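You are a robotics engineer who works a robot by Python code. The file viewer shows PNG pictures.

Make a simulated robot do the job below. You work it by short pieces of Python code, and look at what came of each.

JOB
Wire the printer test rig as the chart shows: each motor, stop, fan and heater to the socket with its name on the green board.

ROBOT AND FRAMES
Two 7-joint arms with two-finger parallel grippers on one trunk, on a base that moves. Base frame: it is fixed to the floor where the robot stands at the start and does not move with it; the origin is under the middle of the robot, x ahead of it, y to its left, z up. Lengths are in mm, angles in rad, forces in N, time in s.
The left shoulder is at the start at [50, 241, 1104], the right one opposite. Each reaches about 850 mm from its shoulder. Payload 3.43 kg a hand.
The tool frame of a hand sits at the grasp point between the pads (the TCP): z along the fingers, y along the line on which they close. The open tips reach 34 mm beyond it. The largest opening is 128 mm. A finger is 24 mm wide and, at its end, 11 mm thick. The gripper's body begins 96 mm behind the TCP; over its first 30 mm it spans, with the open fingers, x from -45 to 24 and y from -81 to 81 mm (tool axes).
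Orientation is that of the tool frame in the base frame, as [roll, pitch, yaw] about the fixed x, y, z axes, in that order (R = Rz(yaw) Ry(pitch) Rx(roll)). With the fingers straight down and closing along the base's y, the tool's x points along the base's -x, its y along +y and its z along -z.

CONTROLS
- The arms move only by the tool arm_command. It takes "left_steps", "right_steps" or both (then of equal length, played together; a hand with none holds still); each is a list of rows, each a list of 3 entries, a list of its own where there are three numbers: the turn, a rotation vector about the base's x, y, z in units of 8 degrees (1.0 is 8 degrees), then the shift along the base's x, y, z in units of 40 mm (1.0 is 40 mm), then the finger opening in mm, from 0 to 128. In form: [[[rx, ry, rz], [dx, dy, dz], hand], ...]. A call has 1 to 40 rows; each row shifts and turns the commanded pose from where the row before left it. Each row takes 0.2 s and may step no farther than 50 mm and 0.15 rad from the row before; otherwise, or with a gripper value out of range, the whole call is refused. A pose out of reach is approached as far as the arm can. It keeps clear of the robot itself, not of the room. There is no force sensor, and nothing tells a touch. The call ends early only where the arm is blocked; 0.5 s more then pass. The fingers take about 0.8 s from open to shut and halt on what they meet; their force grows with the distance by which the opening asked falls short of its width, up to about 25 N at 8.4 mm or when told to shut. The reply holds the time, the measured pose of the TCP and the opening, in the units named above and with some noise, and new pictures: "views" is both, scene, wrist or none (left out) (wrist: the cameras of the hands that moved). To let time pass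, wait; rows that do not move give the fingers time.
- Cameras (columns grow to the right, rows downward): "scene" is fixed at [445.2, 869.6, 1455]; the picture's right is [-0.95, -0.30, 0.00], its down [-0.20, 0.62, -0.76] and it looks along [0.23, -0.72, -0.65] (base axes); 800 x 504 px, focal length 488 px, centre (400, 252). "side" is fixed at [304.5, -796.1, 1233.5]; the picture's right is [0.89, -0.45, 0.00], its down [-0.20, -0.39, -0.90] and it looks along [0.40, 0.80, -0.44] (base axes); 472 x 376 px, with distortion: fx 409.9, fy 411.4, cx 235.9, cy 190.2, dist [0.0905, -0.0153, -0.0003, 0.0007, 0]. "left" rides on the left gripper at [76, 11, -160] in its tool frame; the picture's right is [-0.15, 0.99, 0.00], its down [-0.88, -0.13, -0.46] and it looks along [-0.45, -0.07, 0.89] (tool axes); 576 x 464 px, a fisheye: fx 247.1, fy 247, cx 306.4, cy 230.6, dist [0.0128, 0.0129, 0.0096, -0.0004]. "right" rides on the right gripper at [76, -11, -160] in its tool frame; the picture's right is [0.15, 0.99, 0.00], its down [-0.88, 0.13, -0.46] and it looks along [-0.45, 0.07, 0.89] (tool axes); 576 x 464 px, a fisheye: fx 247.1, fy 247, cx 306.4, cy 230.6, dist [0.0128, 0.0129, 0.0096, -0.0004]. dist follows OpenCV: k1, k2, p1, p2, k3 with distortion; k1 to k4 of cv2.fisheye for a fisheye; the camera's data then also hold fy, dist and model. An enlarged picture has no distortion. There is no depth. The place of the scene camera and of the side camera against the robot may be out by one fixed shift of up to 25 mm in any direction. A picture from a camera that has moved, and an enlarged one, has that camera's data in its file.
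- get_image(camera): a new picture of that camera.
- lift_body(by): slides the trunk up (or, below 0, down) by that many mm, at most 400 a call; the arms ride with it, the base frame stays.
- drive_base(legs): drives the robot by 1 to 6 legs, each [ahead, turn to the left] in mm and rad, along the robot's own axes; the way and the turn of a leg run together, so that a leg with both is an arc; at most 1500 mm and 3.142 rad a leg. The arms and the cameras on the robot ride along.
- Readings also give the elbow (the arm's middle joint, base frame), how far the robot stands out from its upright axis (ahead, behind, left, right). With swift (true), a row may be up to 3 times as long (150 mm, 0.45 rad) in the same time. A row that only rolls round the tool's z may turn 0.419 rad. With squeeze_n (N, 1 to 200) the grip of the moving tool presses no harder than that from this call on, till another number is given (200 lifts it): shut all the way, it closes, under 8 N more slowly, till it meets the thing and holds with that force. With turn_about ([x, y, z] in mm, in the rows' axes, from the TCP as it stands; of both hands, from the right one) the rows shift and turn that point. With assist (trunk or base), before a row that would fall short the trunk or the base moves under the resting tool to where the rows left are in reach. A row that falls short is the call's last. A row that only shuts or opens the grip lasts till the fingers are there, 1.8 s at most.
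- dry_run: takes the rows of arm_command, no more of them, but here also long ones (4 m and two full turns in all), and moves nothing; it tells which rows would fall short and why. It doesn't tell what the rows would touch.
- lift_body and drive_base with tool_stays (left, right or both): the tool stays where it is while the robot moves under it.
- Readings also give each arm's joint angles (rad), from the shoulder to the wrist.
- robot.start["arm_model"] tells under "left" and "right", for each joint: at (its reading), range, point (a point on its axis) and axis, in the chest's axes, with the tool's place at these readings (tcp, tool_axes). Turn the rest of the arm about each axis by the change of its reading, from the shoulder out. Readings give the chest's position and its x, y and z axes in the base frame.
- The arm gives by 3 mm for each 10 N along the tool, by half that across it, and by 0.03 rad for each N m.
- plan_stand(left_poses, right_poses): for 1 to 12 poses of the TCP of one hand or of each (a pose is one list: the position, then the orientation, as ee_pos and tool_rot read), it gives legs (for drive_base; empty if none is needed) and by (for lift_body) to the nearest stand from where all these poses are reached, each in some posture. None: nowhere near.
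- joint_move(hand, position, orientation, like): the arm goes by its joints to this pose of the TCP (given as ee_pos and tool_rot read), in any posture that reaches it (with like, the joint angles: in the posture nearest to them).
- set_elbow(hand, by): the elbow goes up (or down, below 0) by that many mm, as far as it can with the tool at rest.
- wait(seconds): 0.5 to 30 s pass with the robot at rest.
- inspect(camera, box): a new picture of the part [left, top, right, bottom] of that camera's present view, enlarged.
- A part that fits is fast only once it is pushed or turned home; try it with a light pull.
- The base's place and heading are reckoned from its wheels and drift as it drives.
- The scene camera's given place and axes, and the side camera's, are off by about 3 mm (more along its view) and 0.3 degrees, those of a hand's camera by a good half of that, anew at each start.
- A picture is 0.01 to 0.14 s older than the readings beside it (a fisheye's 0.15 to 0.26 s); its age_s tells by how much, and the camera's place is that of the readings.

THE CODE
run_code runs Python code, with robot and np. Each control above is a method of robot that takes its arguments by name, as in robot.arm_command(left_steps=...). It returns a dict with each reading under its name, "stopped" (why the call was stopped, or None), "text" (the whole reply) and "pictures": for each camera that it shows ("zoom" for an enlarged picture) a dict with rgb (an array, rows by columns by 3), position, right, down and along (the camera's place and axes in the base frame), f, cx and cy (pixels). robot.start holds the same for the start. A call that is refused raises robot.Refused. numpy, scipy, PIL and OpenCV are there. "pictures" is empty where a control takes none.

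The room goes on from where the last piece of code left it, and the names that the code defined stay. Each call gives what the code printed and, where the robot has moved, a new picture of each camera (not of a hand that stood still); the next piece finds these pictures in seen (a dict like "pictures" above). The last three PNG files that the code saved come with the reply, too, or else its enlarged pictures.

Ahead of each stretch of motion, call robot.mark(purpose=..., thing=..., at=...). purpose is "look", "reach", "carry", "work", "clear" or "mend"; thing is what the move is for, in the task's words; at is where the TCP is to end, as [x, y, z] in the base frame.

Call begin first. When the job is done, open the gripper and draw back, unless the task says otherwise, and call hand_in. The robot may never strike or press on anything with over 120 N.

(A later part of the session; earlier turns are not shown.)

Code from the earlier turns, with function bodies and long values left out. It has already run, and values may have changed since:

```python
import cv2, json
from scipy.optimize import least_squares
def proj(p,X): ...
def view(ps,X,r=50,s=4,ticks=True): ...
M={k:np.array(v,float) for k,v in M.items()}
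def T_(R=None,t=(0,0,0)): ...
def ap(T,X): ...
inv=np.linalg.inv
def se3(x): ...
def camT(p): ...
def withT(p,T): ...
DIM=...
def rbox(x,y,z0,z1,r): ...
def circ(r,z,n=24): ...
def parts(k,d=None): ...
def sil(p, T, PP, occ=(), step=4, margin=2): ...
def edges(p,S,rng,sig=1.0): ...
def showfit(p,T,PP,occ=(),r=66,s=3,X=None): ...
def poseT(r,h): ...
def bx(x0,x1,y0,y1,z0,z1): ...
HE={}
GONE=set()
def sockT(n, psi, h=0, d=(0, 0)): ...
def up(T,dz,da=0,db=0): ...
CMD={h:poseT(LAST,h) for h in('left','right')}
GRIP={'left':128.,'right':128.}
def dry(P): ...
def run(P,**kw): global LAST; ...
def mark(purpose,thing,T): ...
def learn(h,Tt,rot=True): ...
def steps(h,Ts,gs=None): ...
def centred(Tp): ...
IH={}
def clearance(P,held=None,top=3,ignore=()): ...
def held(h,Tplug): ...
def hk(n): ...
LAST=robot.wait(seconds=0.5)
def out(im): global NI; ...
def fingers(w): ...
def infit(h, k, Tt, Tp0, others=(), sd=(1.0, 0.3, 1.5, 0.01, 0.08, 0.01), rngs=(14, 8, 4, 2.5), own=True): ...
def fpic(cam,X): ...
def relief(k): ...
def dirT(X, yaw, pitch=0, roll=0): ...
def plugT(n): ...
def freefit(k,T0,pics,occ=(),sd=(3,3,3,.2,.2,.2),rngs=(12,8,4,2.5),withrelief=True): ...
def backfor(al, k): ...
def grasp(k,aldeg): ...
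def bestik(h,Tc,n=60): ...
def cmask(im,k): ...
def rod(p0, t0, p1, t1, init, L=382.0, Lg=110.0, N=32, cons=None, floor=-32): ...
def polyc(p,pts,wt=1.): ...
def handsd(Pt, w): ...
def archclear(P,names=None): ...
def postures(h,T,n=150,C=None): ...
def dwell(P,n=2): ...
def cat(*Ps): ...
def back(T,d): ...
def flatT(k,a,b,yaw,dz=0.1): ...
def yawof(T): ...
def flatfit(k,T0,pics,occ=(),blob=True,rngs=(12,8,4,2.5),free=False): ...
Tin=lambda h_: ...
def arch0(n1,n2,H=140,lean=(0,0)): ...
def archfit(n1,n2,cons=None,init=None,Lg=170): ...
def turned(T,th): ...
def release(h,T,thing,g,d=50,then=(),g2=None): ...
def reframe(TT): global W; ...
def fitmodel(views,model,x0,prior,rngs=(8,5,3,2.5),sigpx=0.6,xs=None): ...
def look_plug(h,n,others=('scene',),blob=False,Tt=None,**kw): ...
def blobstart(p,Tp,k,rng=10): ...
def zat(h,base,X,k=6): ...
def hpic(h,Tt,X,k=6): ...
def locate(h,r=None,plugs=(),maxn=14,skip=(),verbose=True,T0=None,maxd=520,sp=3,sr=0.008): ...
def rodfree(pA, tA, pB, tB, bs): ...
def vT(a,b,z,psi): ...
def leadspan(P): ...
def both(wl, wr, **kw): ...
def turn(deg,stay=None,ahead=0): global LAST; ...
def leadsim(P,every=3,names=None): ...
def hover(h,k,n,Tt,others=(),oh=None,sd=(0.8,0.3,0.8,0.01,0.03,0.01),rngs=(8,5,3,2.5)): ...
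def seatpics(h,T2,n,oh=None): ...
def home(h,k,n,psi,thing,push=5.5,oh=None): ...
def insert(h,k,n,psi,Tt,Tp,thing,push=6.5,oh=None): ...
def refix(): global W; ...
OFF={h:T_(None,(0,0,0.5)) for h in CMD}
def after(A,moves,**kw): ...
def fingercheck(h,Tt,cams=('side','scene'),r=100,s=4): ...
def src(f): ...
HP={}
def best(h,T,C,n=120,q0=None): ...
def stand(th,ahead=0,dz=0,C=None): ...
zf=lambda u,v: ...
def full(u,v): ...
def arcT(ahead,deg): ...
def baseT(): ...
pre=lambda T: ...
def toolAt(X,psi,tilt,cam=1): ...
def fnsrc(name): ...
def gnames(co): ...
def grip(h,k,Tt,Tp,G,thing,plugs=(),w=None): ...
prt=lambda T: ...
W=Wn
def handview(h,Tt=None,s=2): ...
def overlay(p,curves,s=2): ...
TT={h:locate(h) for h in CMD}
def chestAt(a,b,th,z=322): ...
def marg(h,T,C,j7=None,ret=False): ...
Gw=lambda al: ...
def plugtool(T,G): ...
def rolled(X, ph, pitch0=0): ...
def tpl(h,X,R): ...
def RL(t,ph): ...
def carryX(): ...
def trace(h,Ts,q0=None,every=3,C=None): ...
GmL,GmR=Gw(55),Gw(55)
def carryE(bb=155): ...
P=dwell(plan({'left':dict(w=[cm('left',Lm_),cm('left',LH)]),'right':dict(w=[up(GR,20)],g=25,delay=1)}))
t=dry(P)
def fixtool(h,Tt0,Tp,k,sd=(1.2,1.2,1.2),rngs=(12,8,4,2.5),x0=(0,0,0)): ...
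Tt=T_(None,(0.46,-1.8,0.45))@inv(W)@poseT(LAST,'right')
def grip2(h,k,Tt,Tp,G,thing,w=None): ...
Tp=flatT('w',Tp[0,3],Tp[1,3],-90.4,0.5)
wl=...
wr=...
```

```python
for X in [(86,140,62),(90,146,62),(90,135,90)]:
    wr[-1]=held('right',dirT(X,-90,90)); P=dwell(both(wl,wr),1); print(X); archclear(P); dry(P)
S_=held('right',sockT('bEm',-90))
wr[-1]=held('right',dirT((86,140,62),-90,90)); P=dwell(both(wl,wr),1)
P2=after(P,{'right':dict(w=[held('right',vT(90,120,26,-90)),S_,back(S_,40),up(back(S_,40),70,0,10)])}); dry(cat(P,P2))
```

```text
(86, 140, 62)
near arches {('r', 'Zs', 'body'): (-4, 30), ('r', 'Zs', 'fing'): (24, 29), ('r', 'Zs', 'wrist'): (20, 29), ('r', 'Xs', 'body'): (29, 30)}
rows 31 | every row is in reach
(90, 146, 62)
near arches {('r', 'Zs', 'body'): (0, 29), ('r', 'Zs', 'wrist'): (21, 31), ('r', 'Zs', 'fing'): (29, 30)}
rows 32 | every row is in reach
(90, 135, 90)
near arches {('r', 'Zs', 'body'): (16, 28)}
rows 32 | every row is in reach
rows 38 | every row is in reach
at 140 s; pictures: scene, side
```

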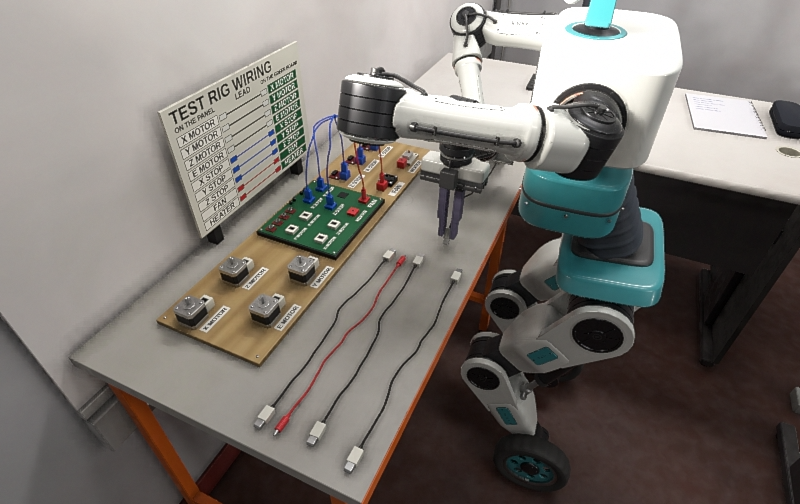

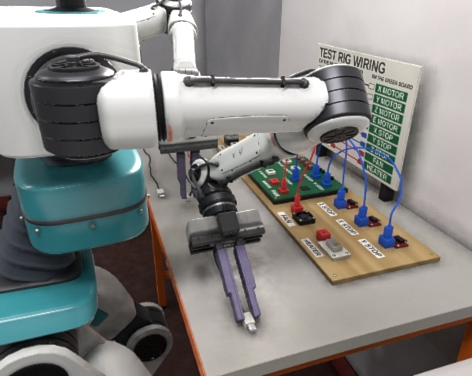

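```python
wr[-2]=held('right',dirT((-15,165,80),-90,90)); wr[-1]=held('right',dirT((89,143,78),-90,90)); wl[-1]=tpl('left',(-26,395,72),RL(35,-180))
P=dwell(both(wl,wr),1); leadspan(P); archclear(P); clearance(P,{'left':'w','right':'w'}); t=dry(P); assert 'every row' in t
mark('carry','black lead to the E MOTOR sockets',held('right',sockT('bEm',-90,18.5)))
run(P)
```

```text
span [370. 366. 359. 353. 345. 337. 329. 321. 313. 305. 299. 294. 291. 289. 286. 283. 281. 278. 275. 272. 269. 266. 264. 262. 260. 260. 261. 267. 274. 277. 277.]
near arches {('r', 'Zs', 'body'): (9, 30)}
clearance {'l body': (136.6, 'shaft pYm', 30), 'l cam': (202.1, 'table', 0), 'l wrist': (187.0, 'shaft pYm', 30), 'l fing': (31.9, 'table', 0), 'l plug': (13.7, 'table', 0), 'r body': (61.0, 'chart', 29), 'r cam': (38.9, 'table', 0), 'r wrist': (88.1, 'chart', 30), 'r fing': (2.5, 'table', 0), 'r plug': (1.7, 'table', 0)}
  between hands 57
rows 31 | every row is in reach
left t 146.5 rig [-25.1 372.4 108.9] err [ 0.7 -0.8  1. ] 0.19deg w 15.2 q [ 1.97  0.89 -2.18  1.67 -1.83  1.63  2.24] elbow [-272.  388.  388.] chest z 1102.4
right t 146.5 rig [ 90.3 120.6 115.3] err [1.4 0.6 0.9] 0.25deg w 14.8 q [ 1.51 -0.3  -1.39  0.41 -1.31  1.18 -0.9 ] elbow [-141. -207.  303.] chest z 1102.4
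at 146 s; pictures: scene, right, left, side
```

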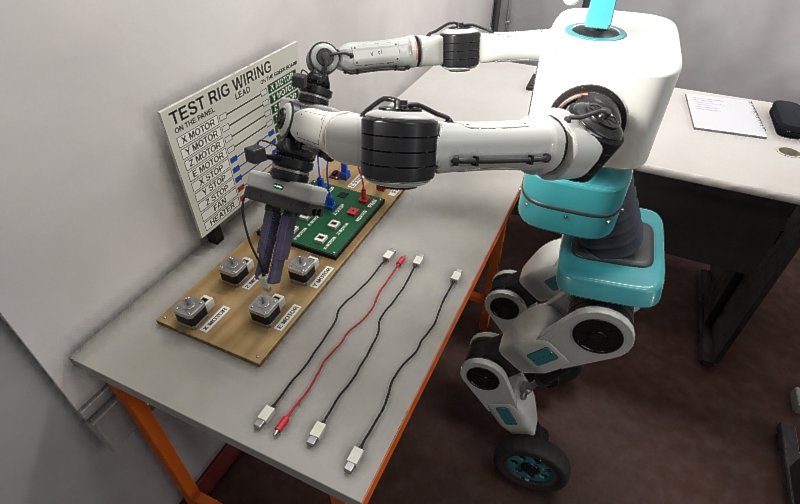

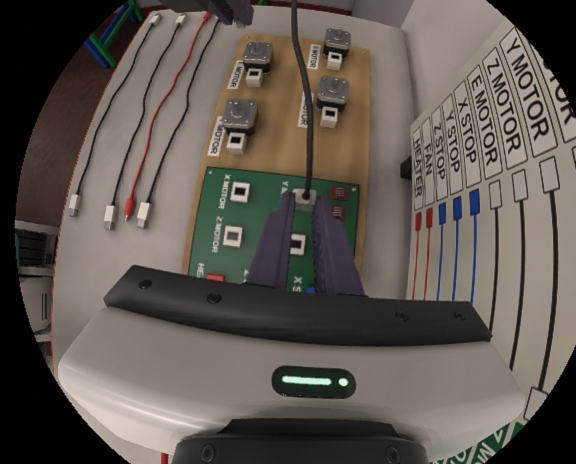

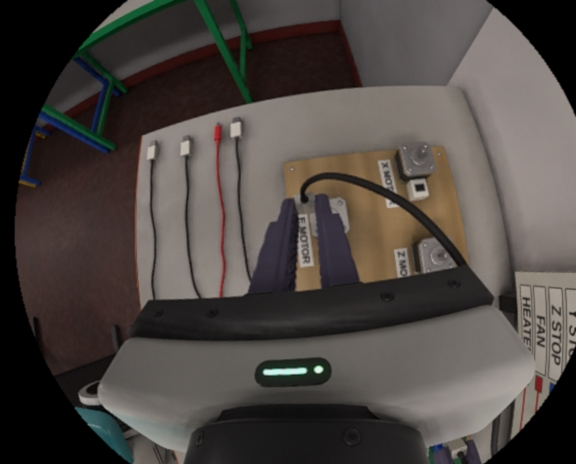

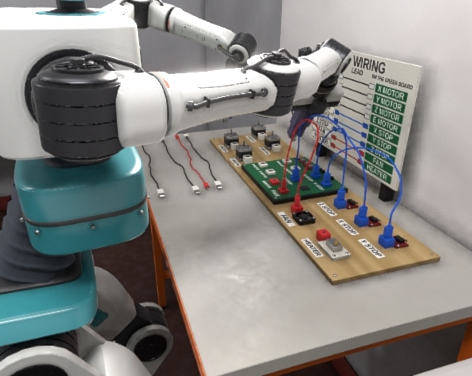

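```python
TT={h:locate(h) for h in CMD}
def zoomto(cam,box): 
    im=robot.inspect(camera=cam,box=box)['pictures']['zoom']['rgb']; return im
def hcat(ims):
    H=max(i.shape[0] for i in ims); return np.hstack([np.pad(i,((0,H-i.shape[0]),(0,0),(0,0))) for i in ims])
out(hcat([cv2.resize(zoomto('side',[250,60,410,220]),(760,760)),cv2.resize(zoomto('scene',[190,110,400,320]),(1200,756))]))
```

```text
left located by pXm(0) 
  sd [1.63 1.47 2.72]  tool-vs-reading [-0.39 -0.02 -0.18] [-0.    0.03  0.01]
right located by bZm(0) bXm(0) pYm(0) pZm(0) LbZm(0) LbXm(0) pEm(1) pXm(0) Lm260(0) Lm380(0) Lm440(0) 
  sd [0.16 0.1  0.28]  tool-vs-reading [ 0.47 -1.23 -0.9 ] [-0.2   0.38 -0.13]
at 146 s; pictures: o066.png
```

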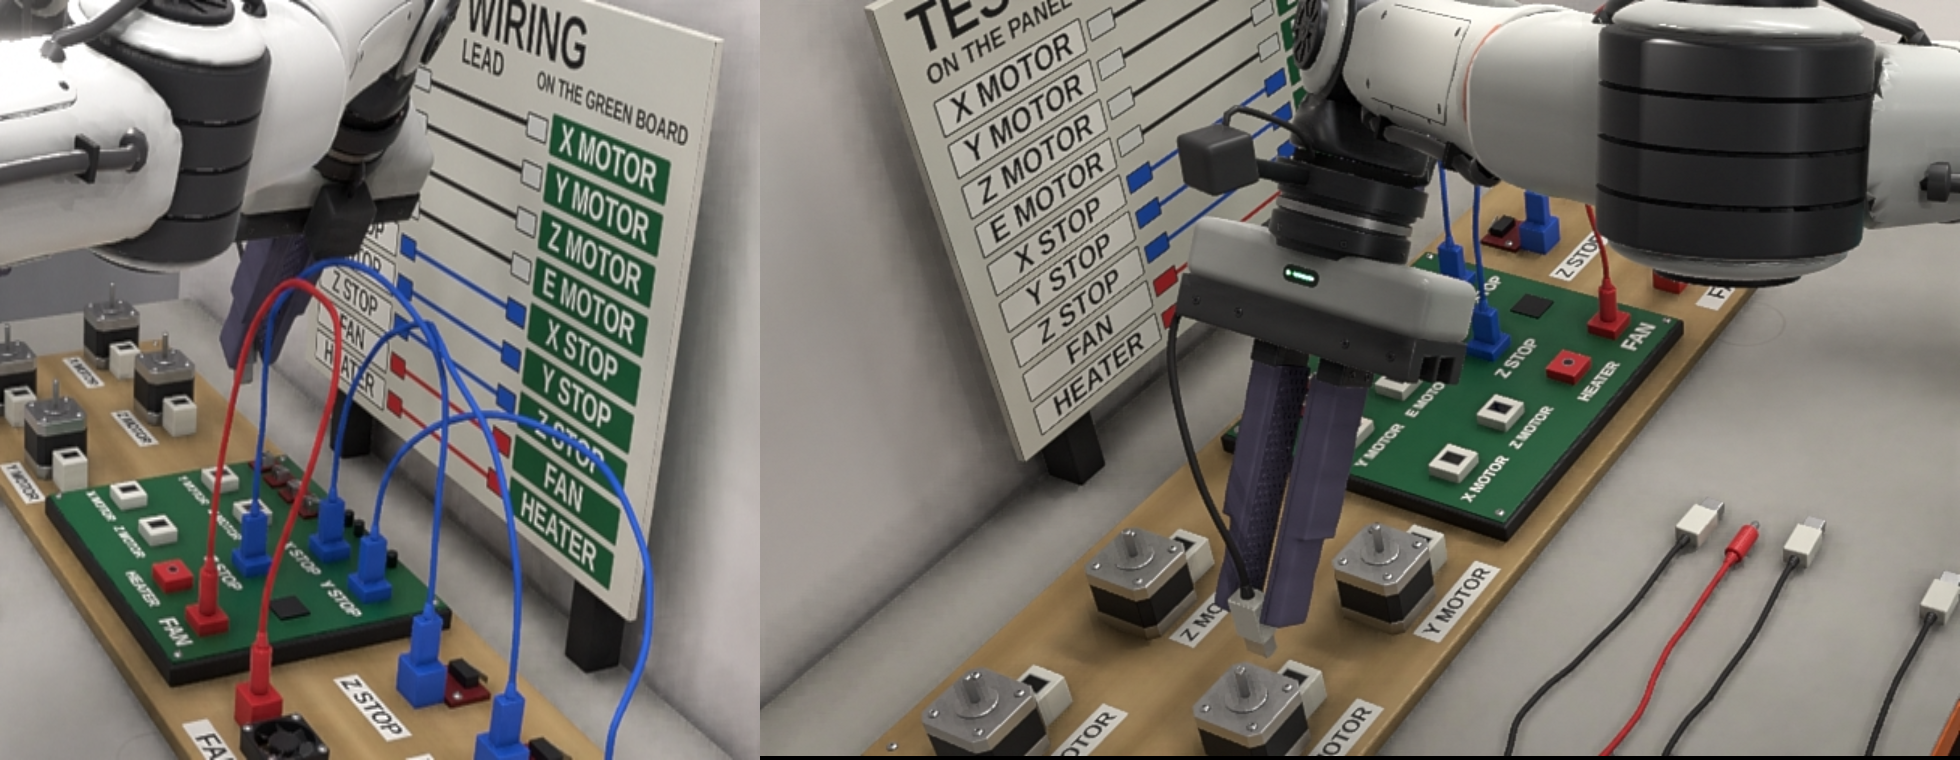

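```python
learn('right',TT['right'])
P={**steps('left',[held('left',vT(a,b,z,-90)) for a,b,z in((-22,381,66),(-14,367,56),(-8,361,42),(-5,360,28),(-5,360,19),(-5,360,16.5))]),
   **steps('right',[held('right',vT(a,b,z,-90)) for a,b,z in((90,143,64),(90,140,48),(90,132,34),(90,123,25),(90,117,20),(90,115,18.5))])}
P=dwell(P); clearance(P,{'left':'w','right':'w'}); t=dry(P); assert 'every row' in t
run(P)
TT={'right':locate('right'),'left':locate('left',plugs=['K1L','R1L','K2L'])}
out(hcat([cv2.resize(zoomto('side',[250,60,410,220]),(760,760)),cv2.resize(zoomto('scene',[190,110,400,320]),(1200,756))]))
```

```text
right offset [-1.73  0.41 -0.03] [ 0.16 -0.18 -0.02]
clearance {'l body': (81.4, 'shaft pYm', 5), 'l cam': (167.9, 'shaft pYm', 5), 'l wrist': (145.6, 'shaft pYm', 5), 'l fing': (15.2, 'motor pEm', 5), 'l plug': (5.5, 'pEm', 5), 'r body': (60.3, 'chart', 0), 'r cam': (100.5, 'chart', 7), 'r wrist': (87.6, 'chart', 7), 'r fing': (19.7, 'bEm', 7), 'r plug': (5.5, 'bEm', 5)}
  between hands 88
rows 8 | every row is in reach
left t 148.1 rig [ -5.2 338.7  51.6] err [-0.1  0.3 -1. ] 0.09deg w 15.2 q [ 1.81  0.76 -2.16  1.58 -1.85  1.56  2.34] elbow [-235.  358.  366.] chest z 1102.4
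right t 148.1 rig [89.3 91.7 53.4] err [ 1.1  0.3 -0.6] 0.13deg w 14.8 q [ 1.39 -0.15 -1.43  0.62 -1.35  1.09 -0.87] elbow [-129. -251.  267.] chest z 1102.4
right located by bH(1) bZm(1) bXm(1) pYm(2) LbZm(1) LbYm(1) pZm(0) LbXm(1) pEm(1) Lm260(1) 
  sd [0.1  0.06 0.18]  tool-vs-reading [-0.24 -1.26 -0.24] [0.16 0.12 0.  ]
left located by pZm(0) pXm(3) Lm320(1) Lm440(4) K1L(7) R1L(7) K2L(1) 
  sd [0.17 0.33 0.42]  tool-vs-reading [-1.03 -2.02 -3.76] [-0.24 -1.71  0.02]
at 148 s; pictures: scene, right, left, side, o067.png
```

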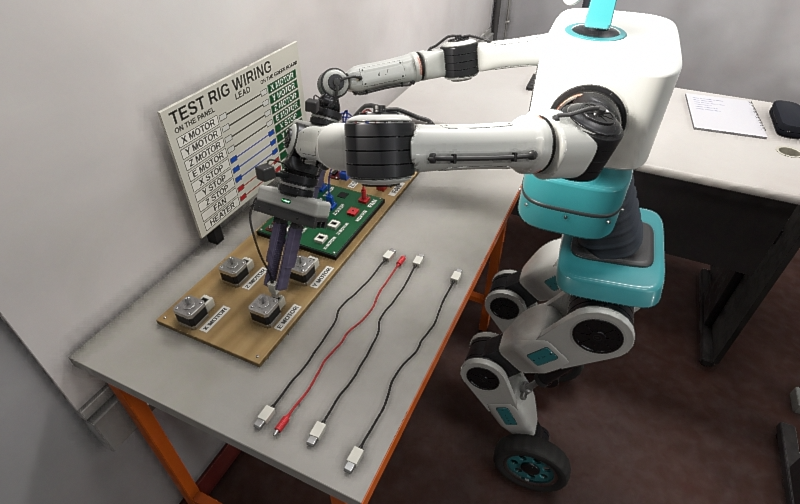

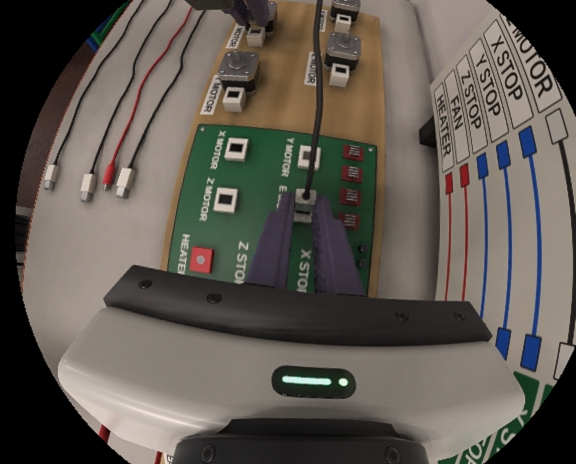

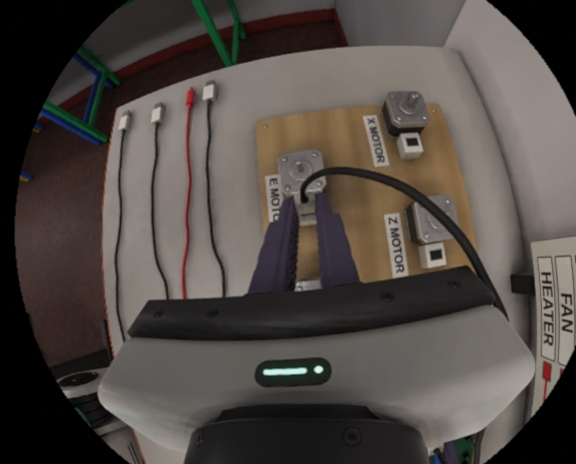

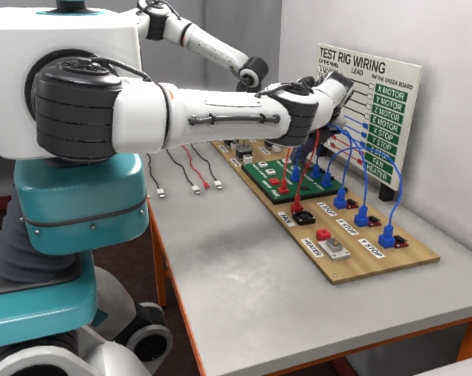

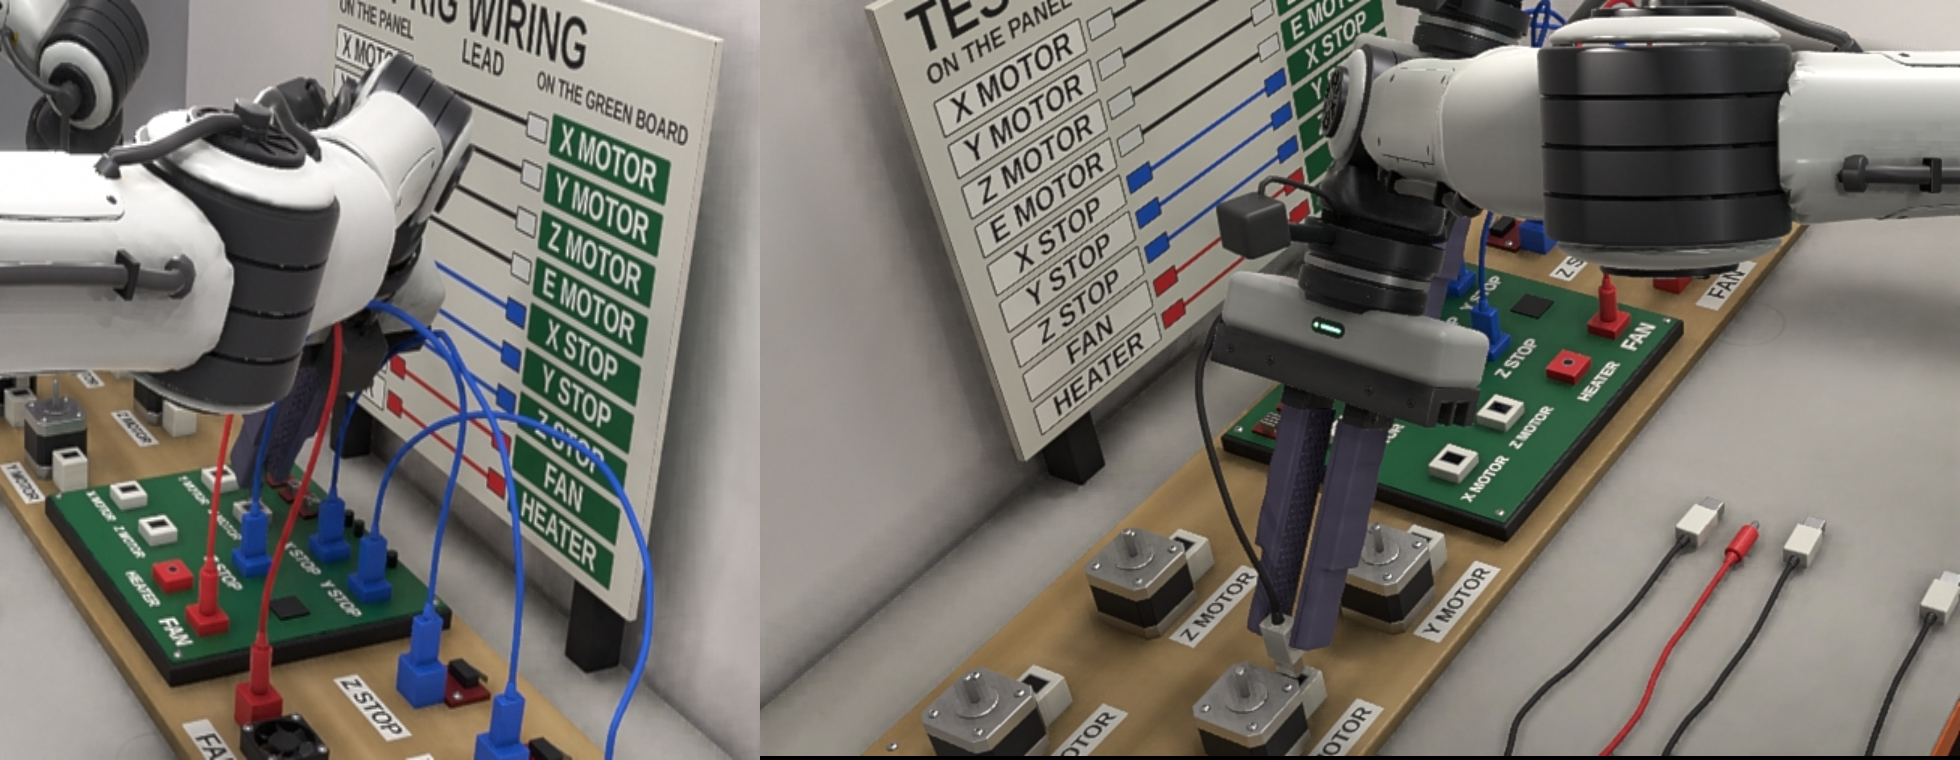

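```python
HP['right']=hover('right','w','bEm',TT['right'],others=('side',))
TT['left']=locate('left',sr=0.003)
HP['left']=hover('left','w','pEm',TT['left'],others=('scene',),oh=('right',TT['right']))
```

```text
in hand: change [-0.28 -0.02 -0.05] [ 0.22  5.24 -0.07] sd [0.14 0.07 0.44 0.29 0.18 0.38]
nose - socket [-0.74 -2.53  4.84] axis [ 0.3  -5.03] psi -89.9
left located by pZm(0) pXm(0) Lm320(0) Lm440(0) 
  sd [0.2  0.29 0.4 ]  tool-vs-reading [ 0.75 -2.31 -0.46] [-0.01  0.02  0.04]
in hand: change [-0.35 -0.11  0.24] [-0.09  4.67  0.17] sd [0.1  0.09 0.18 0.34 0.27 0.47]
nose - socket [ 0.65 -2.95  4.72] axis [-0.12 -4.69] psi -90.2
at 148 s; pictures: o068.png, o069.png
```

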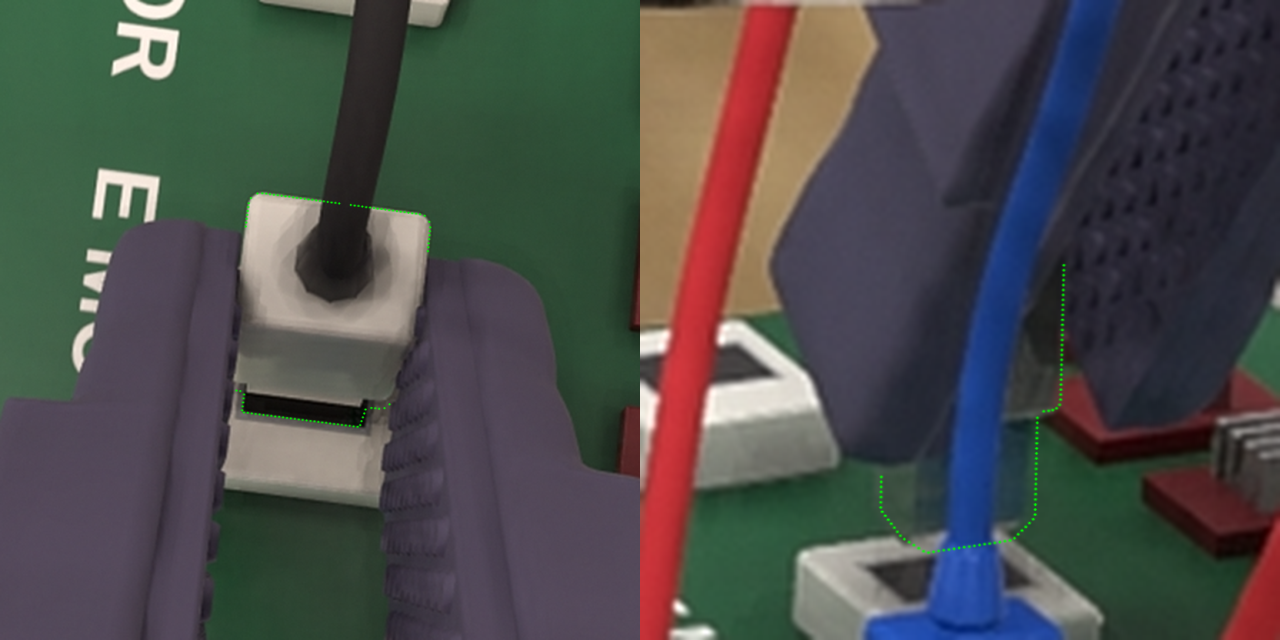

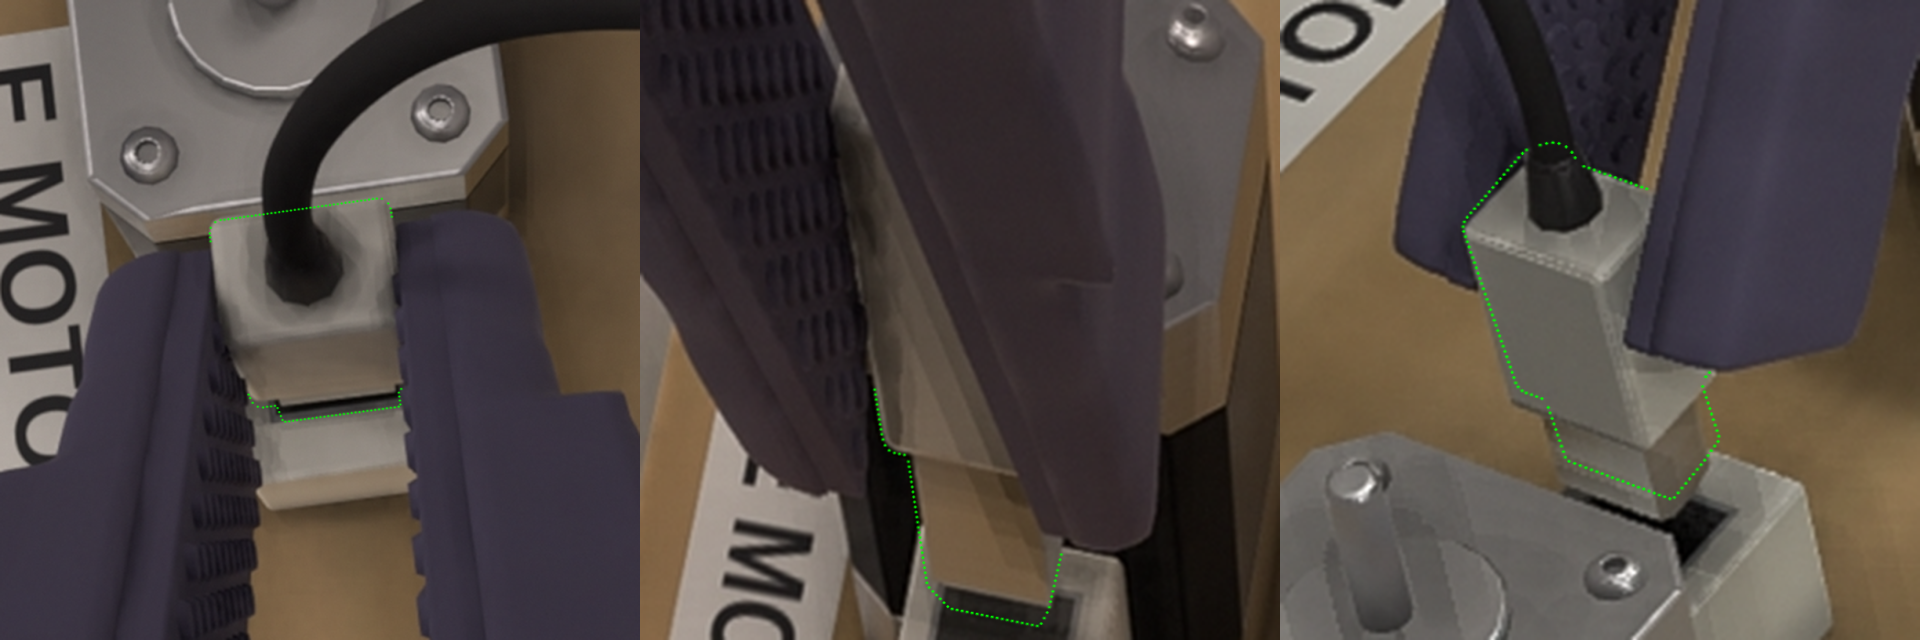

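```python
def fitmodel2(views,model,x0,prior,rngs,sigpx=1.0,xs=None):
    # views: (picture, occluders, use nose); the body's whole outline is used, also where the nose lies behind it
    x=np.array(x0,float)
    for rng in rngs:
        T,PP=model(x); D=[]
        for p,occ,nose in views:
            behind=(np.array(p['position'])-T[:3,3])@T[:3,2]<0
            S=sil(p,T,PP[:1],list(occ)+[ap(T,PP[2])]+([] if behind else [ap(T,PP[1])]))
            if nose:
                S1=sil(p,T,PP,occ); S1=S1[S1[:,0]==1] if len(S1) else S1
                if nose=='sides' and len(S1):
                    d=np.diff(proj(p,ap(T,np.array([(0,0,0),(0,0,10.)]))),axis=0)[0]; d/=np.linalg.norm(d); S1=S1[np.abs(S1[:,4:6]@d)<0.3]
                if len(S1): S=np.vstack([S,S1]) if len(S) else S1
            if len(S): D.append((p,S,*edges(p,S,rng)))
        def res(x):
            T,PP=model(x); r=[]; off=np.cumsum([0]+[len(P) for P in PP]); A=ap(T,np.vstack(PP))
            for p,S,E,w in D:
                uv=proj(p,A); o=off[S[:,0].astype(int)]; q=uv[o+S[:,1].astype(int)]*(1-S[:,3:4])+uv[o+S[:,2].astype(int)]*S[:,3:4]
                e=((q-E)*S[:,4:6]).sum(1)/(sigpx*max(1,rng/4)); r.append(np.sign(e)*np.sqrt(np.log1p(e*e))*w*0.6)
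            return np.r_[np.concatenate(r),prior(x)]
        s=least_squares(res,x,x_scale=xs); x=s.x
    return x,s
def wire(k):
    d=DIM[k]; return bx(-d['H']/2+.25,d['H']/2-.25,-d['W']/2+.25,d['W']/2-.25,-d['L']+.25,-.25)+bx(-d['nh']/2,d['nh']/2,-d['nw']/2,d['nw']/2,0,d['nl']-d['ch'])
def corners(k):
    d=DIM[k]; q=lambda x,y,z:[(a*x,b*y,z) for a in(-1,1) for b in(-1,1)]
    return np.array(q(d['H']/2-.3,d['W']/2-.3,-d['L']+.3)+q(d['H']/2-.3,d['W']/2-.3,-.3)+q(d['nh']/2,d['nw']/2,d['nl']-d['ch'])+q(d['nh']/2-d['ci'],d['nw']/2-d['ci'],d['nl']))
def whover(h,n,Tt,others=(),T0=None,sd=(0.8,0.3,0.8,0.006,0.03,0.006),rngs=(7,5,3,2.5),k='w',ownnose=False):
    # others: list of (picture in the rig frame or camera name, use nose)
    Tp0=IH[h] if T0 is None else T0; X=ap(Tt@Tp0,(0,0,-8)); w=max(LAST[h+'_gripper_width'],DIM[k]['W']-1); PP=parts(k)+[relief(k)]; F=fingers(w)
    vs=[(withT(zat(h,withT(robot.start['pictures'][h],HE[h]),ap(Tp0,(0,0,-8))),HE[h]),F,ownnose)]
    for p,nose in others:
        p=fpic(p,X) if p in('scene','side') else hpic(p,TT[p],X)
        q=withT(p,inv(Tt)@camT(p)); vs.append((q,[F[int(q['position'][1]>0)]] if abs(q['position'][1])>0.15*np.linalg.norm(q['position']) else F,nose))
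    c=T_(None,(0,0,-15)); mdl=lambda x:(Tp0@c@se3(x)@inv(c),PP)
    x,s=fitmodel2(vs,mdl,np.zeros(6),lambda x:x/np.array(sd),rngs,xs=[1,1,1,.02,.02,.02]); Tp=mdl(x)[0]; T=Tt@Tp
    print('in hand: change',x[:3],np.degrees(x[3:]),'sd',np.sqrt(np.diag(inv(s.jac.T@s.jac)))*[1,1,1,57,57,57])
    print('nose - socket',ap(T,(0,0,DIM[k]['nl']))-M[n],'axis',np.degrees(T[:2,2]),'psi %.1f'%np.degrees(np.arctan2(T[1,0],T[0,0])))
    ims=[]
    for p,occ,_ in vs:
        Xc=ap(Tp,(0,0,-6)); r=int(26*p['f']/((Xc-p['position'])@p['along'])); s_=max(1,int(np.ceil(320/r))); q=view([p],Xc,r,s_); im=q['rgb'].copy()
        for u,v in proj(q,ap(Tp,corners(k))): cv2.circle(im,(int(u*16-8),int(v*16-8)),40,(0,255,0),-1,cv2.LINE_AA,4)
        hx,hy={'w':(6.5,4.5),'b':(6.5,2.6),'r':(2.7,2.7)}[k]
        for u,v in proj(q,ap(inv(Tt),M[n]+np.array([(a*hx,b*hy,0) for a in(-1,1) for b in(-1,1)]))): cv2.circle(im,(int(u*16-8),int(v*16-8)),40,(255,0,255),-1,cv2.LINE_AA,4)
        ims.append(cv2.resize(im,(640,640),interpolation=cv2.INTER_AREA))
    out(np.hstack(ims[:3])); return Tp
HP['right']=whover('right','bEm',TT['right'],[('side','sides')])
HP['left']=whover('left','pEm',TT['left'],[('scene',True),('right','sides')])
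```

```text
in hand: change [-0.3   0.    0.03] [-0.    5.36 -0.06] sd [0.17 0.08 0.57 0.33 0.31 0.29]
nose - socket [-0.87 -2.58  4.77] axis [ 0.08 -5.16] psi -89.9
in hand: change [-0.74  0.08  0.73] [-0.23  0.54  0.03] sd [0.15 0.09 0.14 0.28 0.55 0.33]
nose - socket [ 0.39 -0.54  4.14] axis [-0.25 -0.56] psi -90.1
at 148 s; pictures: o070.png, o071.png
```

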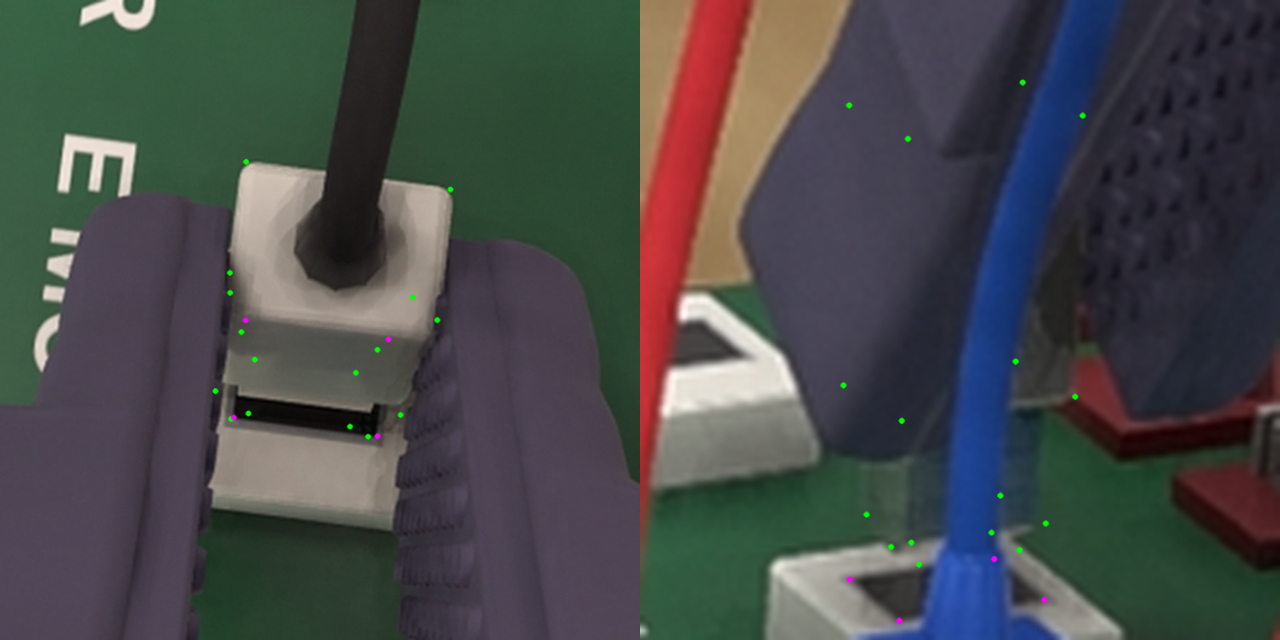

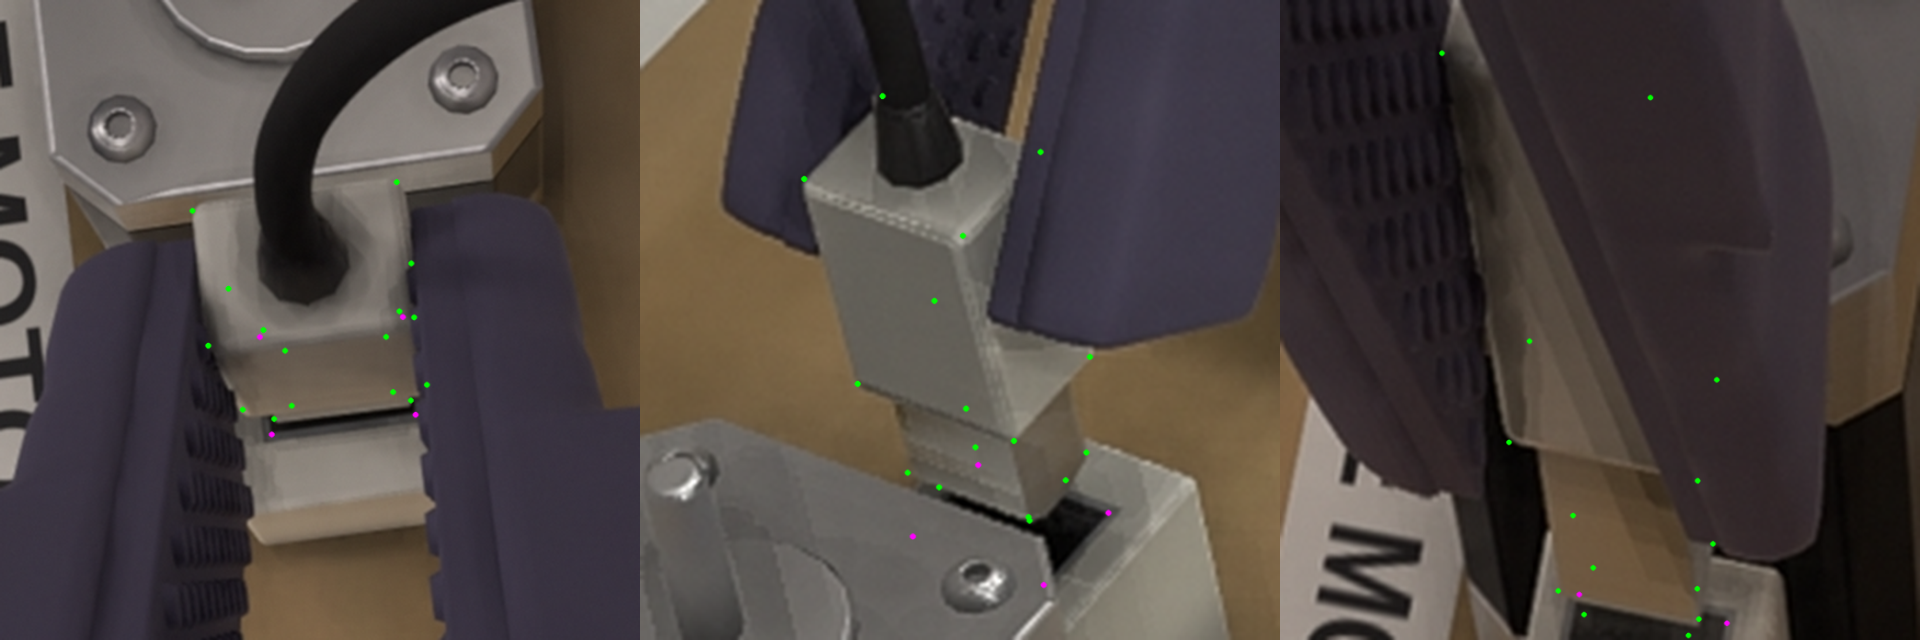

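```python
T0=IH['right']@T_(None,(-0.7,0,0.3))
HP['right']=whover('right','bEm',TT['right'],[('side','sides')],T0=T0,sd=(0.8,0.3,0.6,0.006,0.004,0.006),rngs=(4,3,2.5))
```

```text
in hand: change [-0.32 -0.01  0.13] [ 0.06  0.02 -0.06] sd [0.17 0.08 0.5  0.33 0.23 0.3 ]
nose - socket [-0.84  0.76  4.26] axis [0.13 0.18] psi -89.9
at 148 s; pictures: o072.png
```

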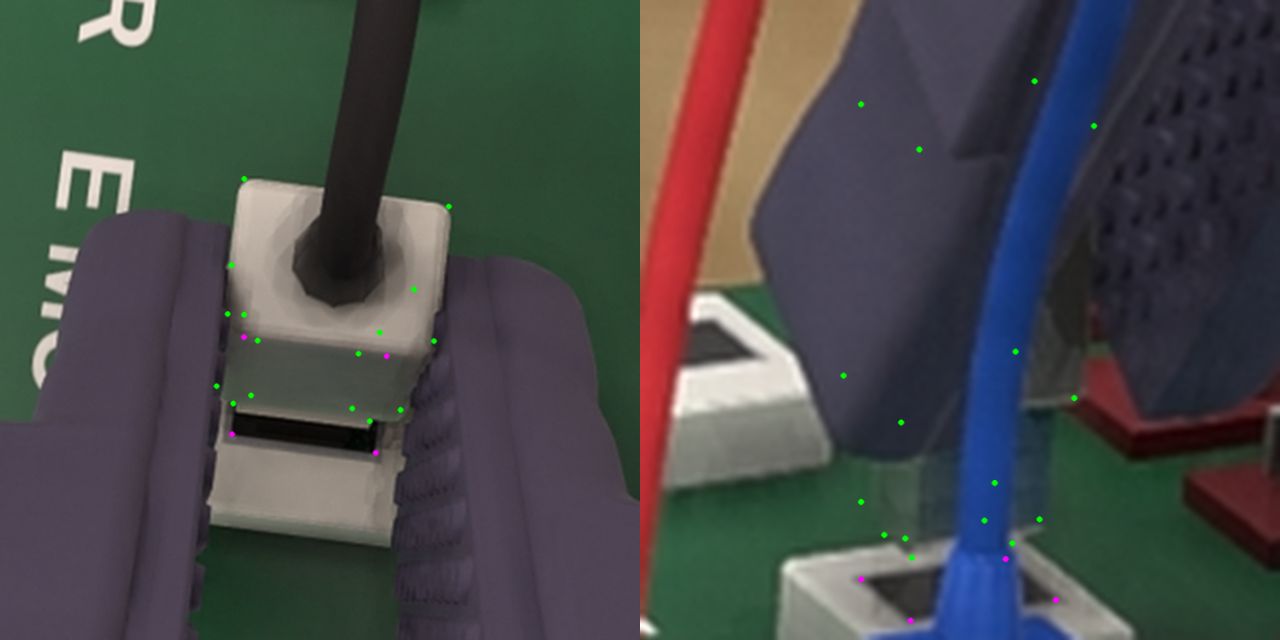

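```python
def wparts(H,L,r,nh,nl,Wd=16):
    d=dict(DIM['w']); d.update(H=H,L=L,nh=nh,nl=nl,W=Wd); P_=parts('w',d); P_[0]=rbox(H/2,Wd/2,-L,0,r); return P_+[np.vstack([circ(3.3,-L,12),circ(2.3,-L-6.5,12)])]
for n in ('K2R','K3R','K1R','K2L'):
    T0=plugT(n); T0=flatT('w',T0[0,3],T0[1,3],yawof(T0),0.2); X=ap(T0,(0,0,-8))
    pics=[fpic('scene',X)]+([fpic('side',X),hpic('right',TT['right'],X)] if n[-1]=='R' else [hpic('left',TT['left'],X)])
    ims=[]
    for p in pics:
        x,s=fitmodel2([(p,[],True)],lambda x:(T_(None,(x[0],x[1],0))@T0,wparts(11,24,.9,8,13)),[0,0],lambda x:x/3,(10,6,4,2.5))
        T=T_(None,(x[0],x[1],0))@T0; Xc=ap(T,(0,0,-6)); r=int(26*p['f']/((Xc-p['position'])@p['along'])); q=view([p],Xc,r,int(np.ceil(320/r))); im=q['rgb'].copy()
        for u,v in proj(q,ap(T,corners('w'))): cv2.circle(im,(int(u*16-8),int(v*16-8)),36,(0,255,0),-1,cv2.LINE_AA,4)
        ims.append(cv2.resize(im,(640,640),interpolation=cv2.INTER_AREA)); print(n,x.round(2))
    if n in('K2R','K3R','K2L'): out(np.hstack(ims))
```

```text
K2R [ 0.01 -0.64]
K2R [ 0.01 -0.56]
K2R [-0.13 -0.34]
K3R [-0.18  0.81]
K3R [-0.03  0.13]
K3R [ 0.13 -0.18]
K1R [ 0.06 -0.4 ]
K1R [0.14 0.  ]
K1R [-0.04 -0.06]
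K2L [-0.09  0.05]
K2L [-0.18  0.58]
at 148 s; pictures: o073.png, o074.png, o075.png
```

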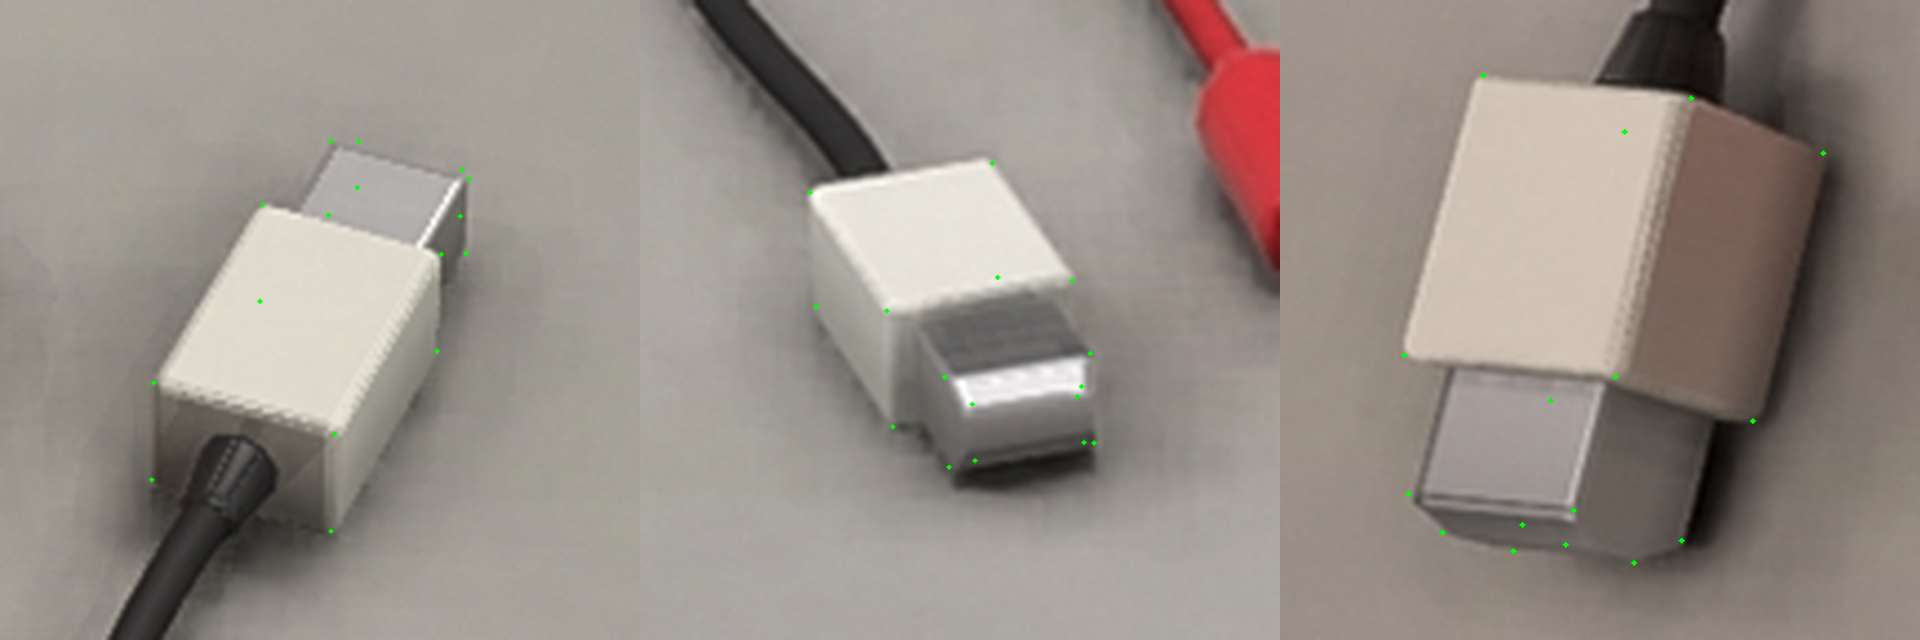

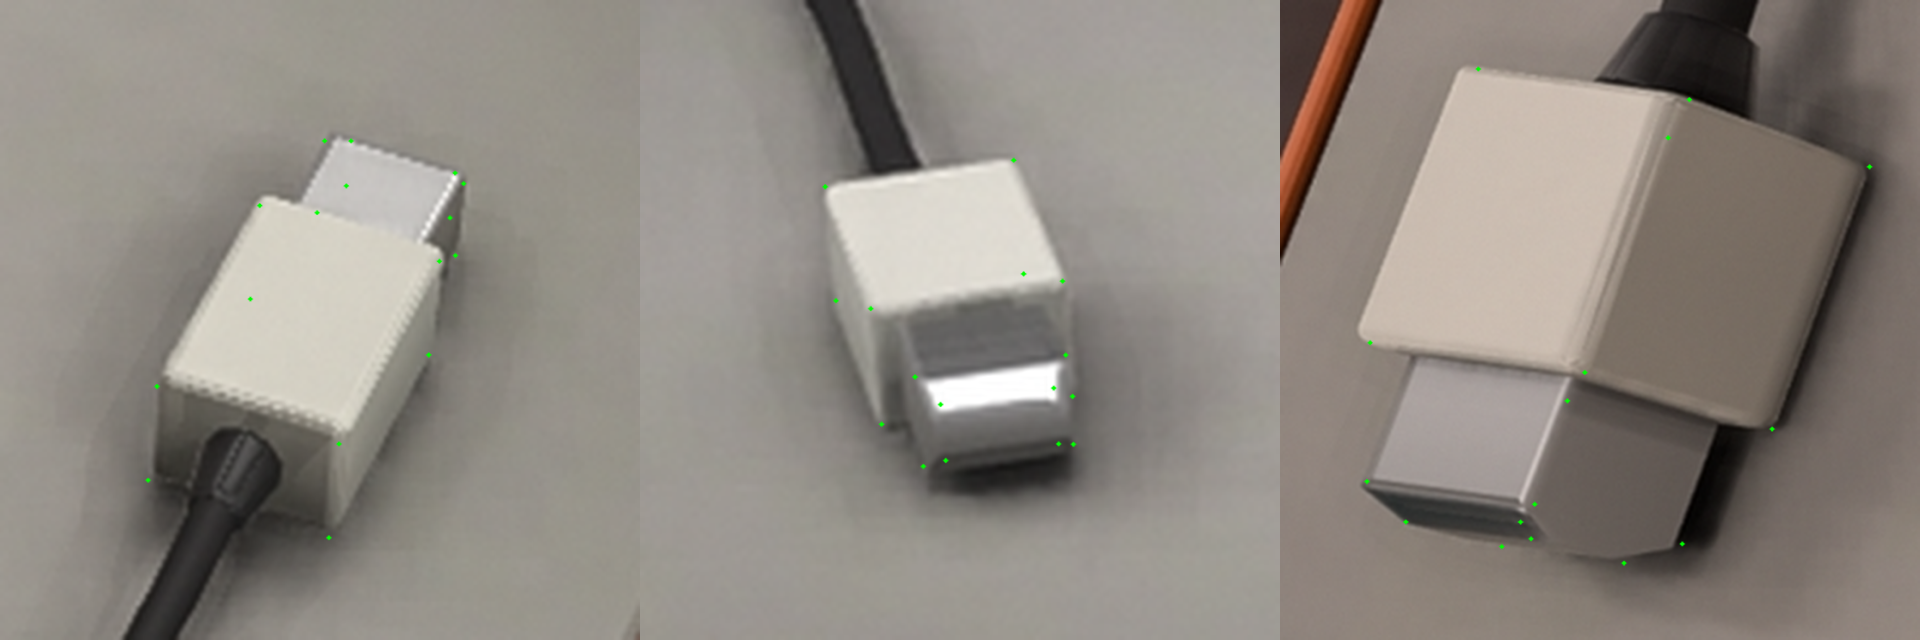

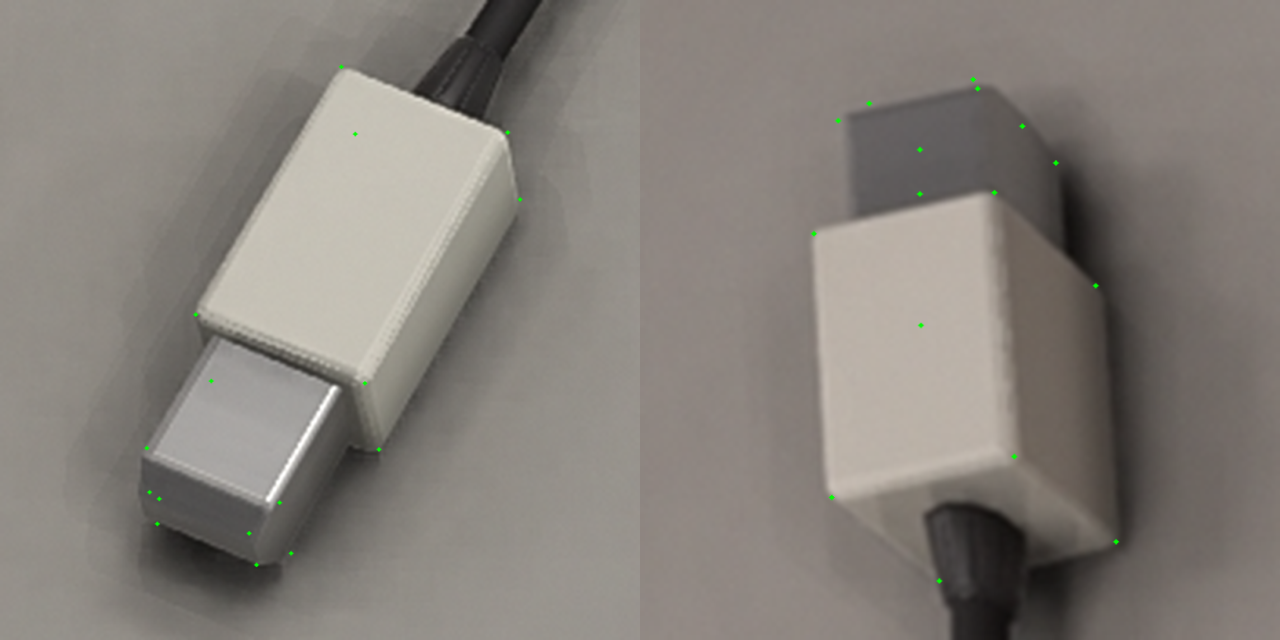

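```python
DIM['w']['H']=11.5
HP['right']=whover('right','bEm',TT['right'],[('side','sides')],T0=HP['right']@T_(None,(0,0,-15))@se3(np.array([0.3,0,0,0,np.radians(1.0),0]))@T_(None,(0,0,15)),sd=(0.8,0.3,0.6,0.006,0.015,0.006),rngs=(4,3,2.5))
HP['left']=whover('left','pEm',TT['left'],[('scene',True),('right','sides')],T0=HP['left'],rngs=(4,3,2.5))
```

```text
in hand: change [ 0.13 -0.01  0.04] [ 0.02  0.56 -0.03] sd [0.15 0.08 0.44 0.31 0.33 0.29]
nose - socket [-0.82 -0.43  4.23] axis [ 0.15 -1.38] psi -89.9
in hand: change [-0.09 -0.02 -0.06] [-0.18  0.13  0.09] sd [0.06 0.07 0.13 0.27 0.38 0.3 ]
nose - socket [ 0.32 -0.52  4.2 ] axis [-0.43 -0.69] psi -90.2
at 148 s; pictures: o076.png, o077.png
```

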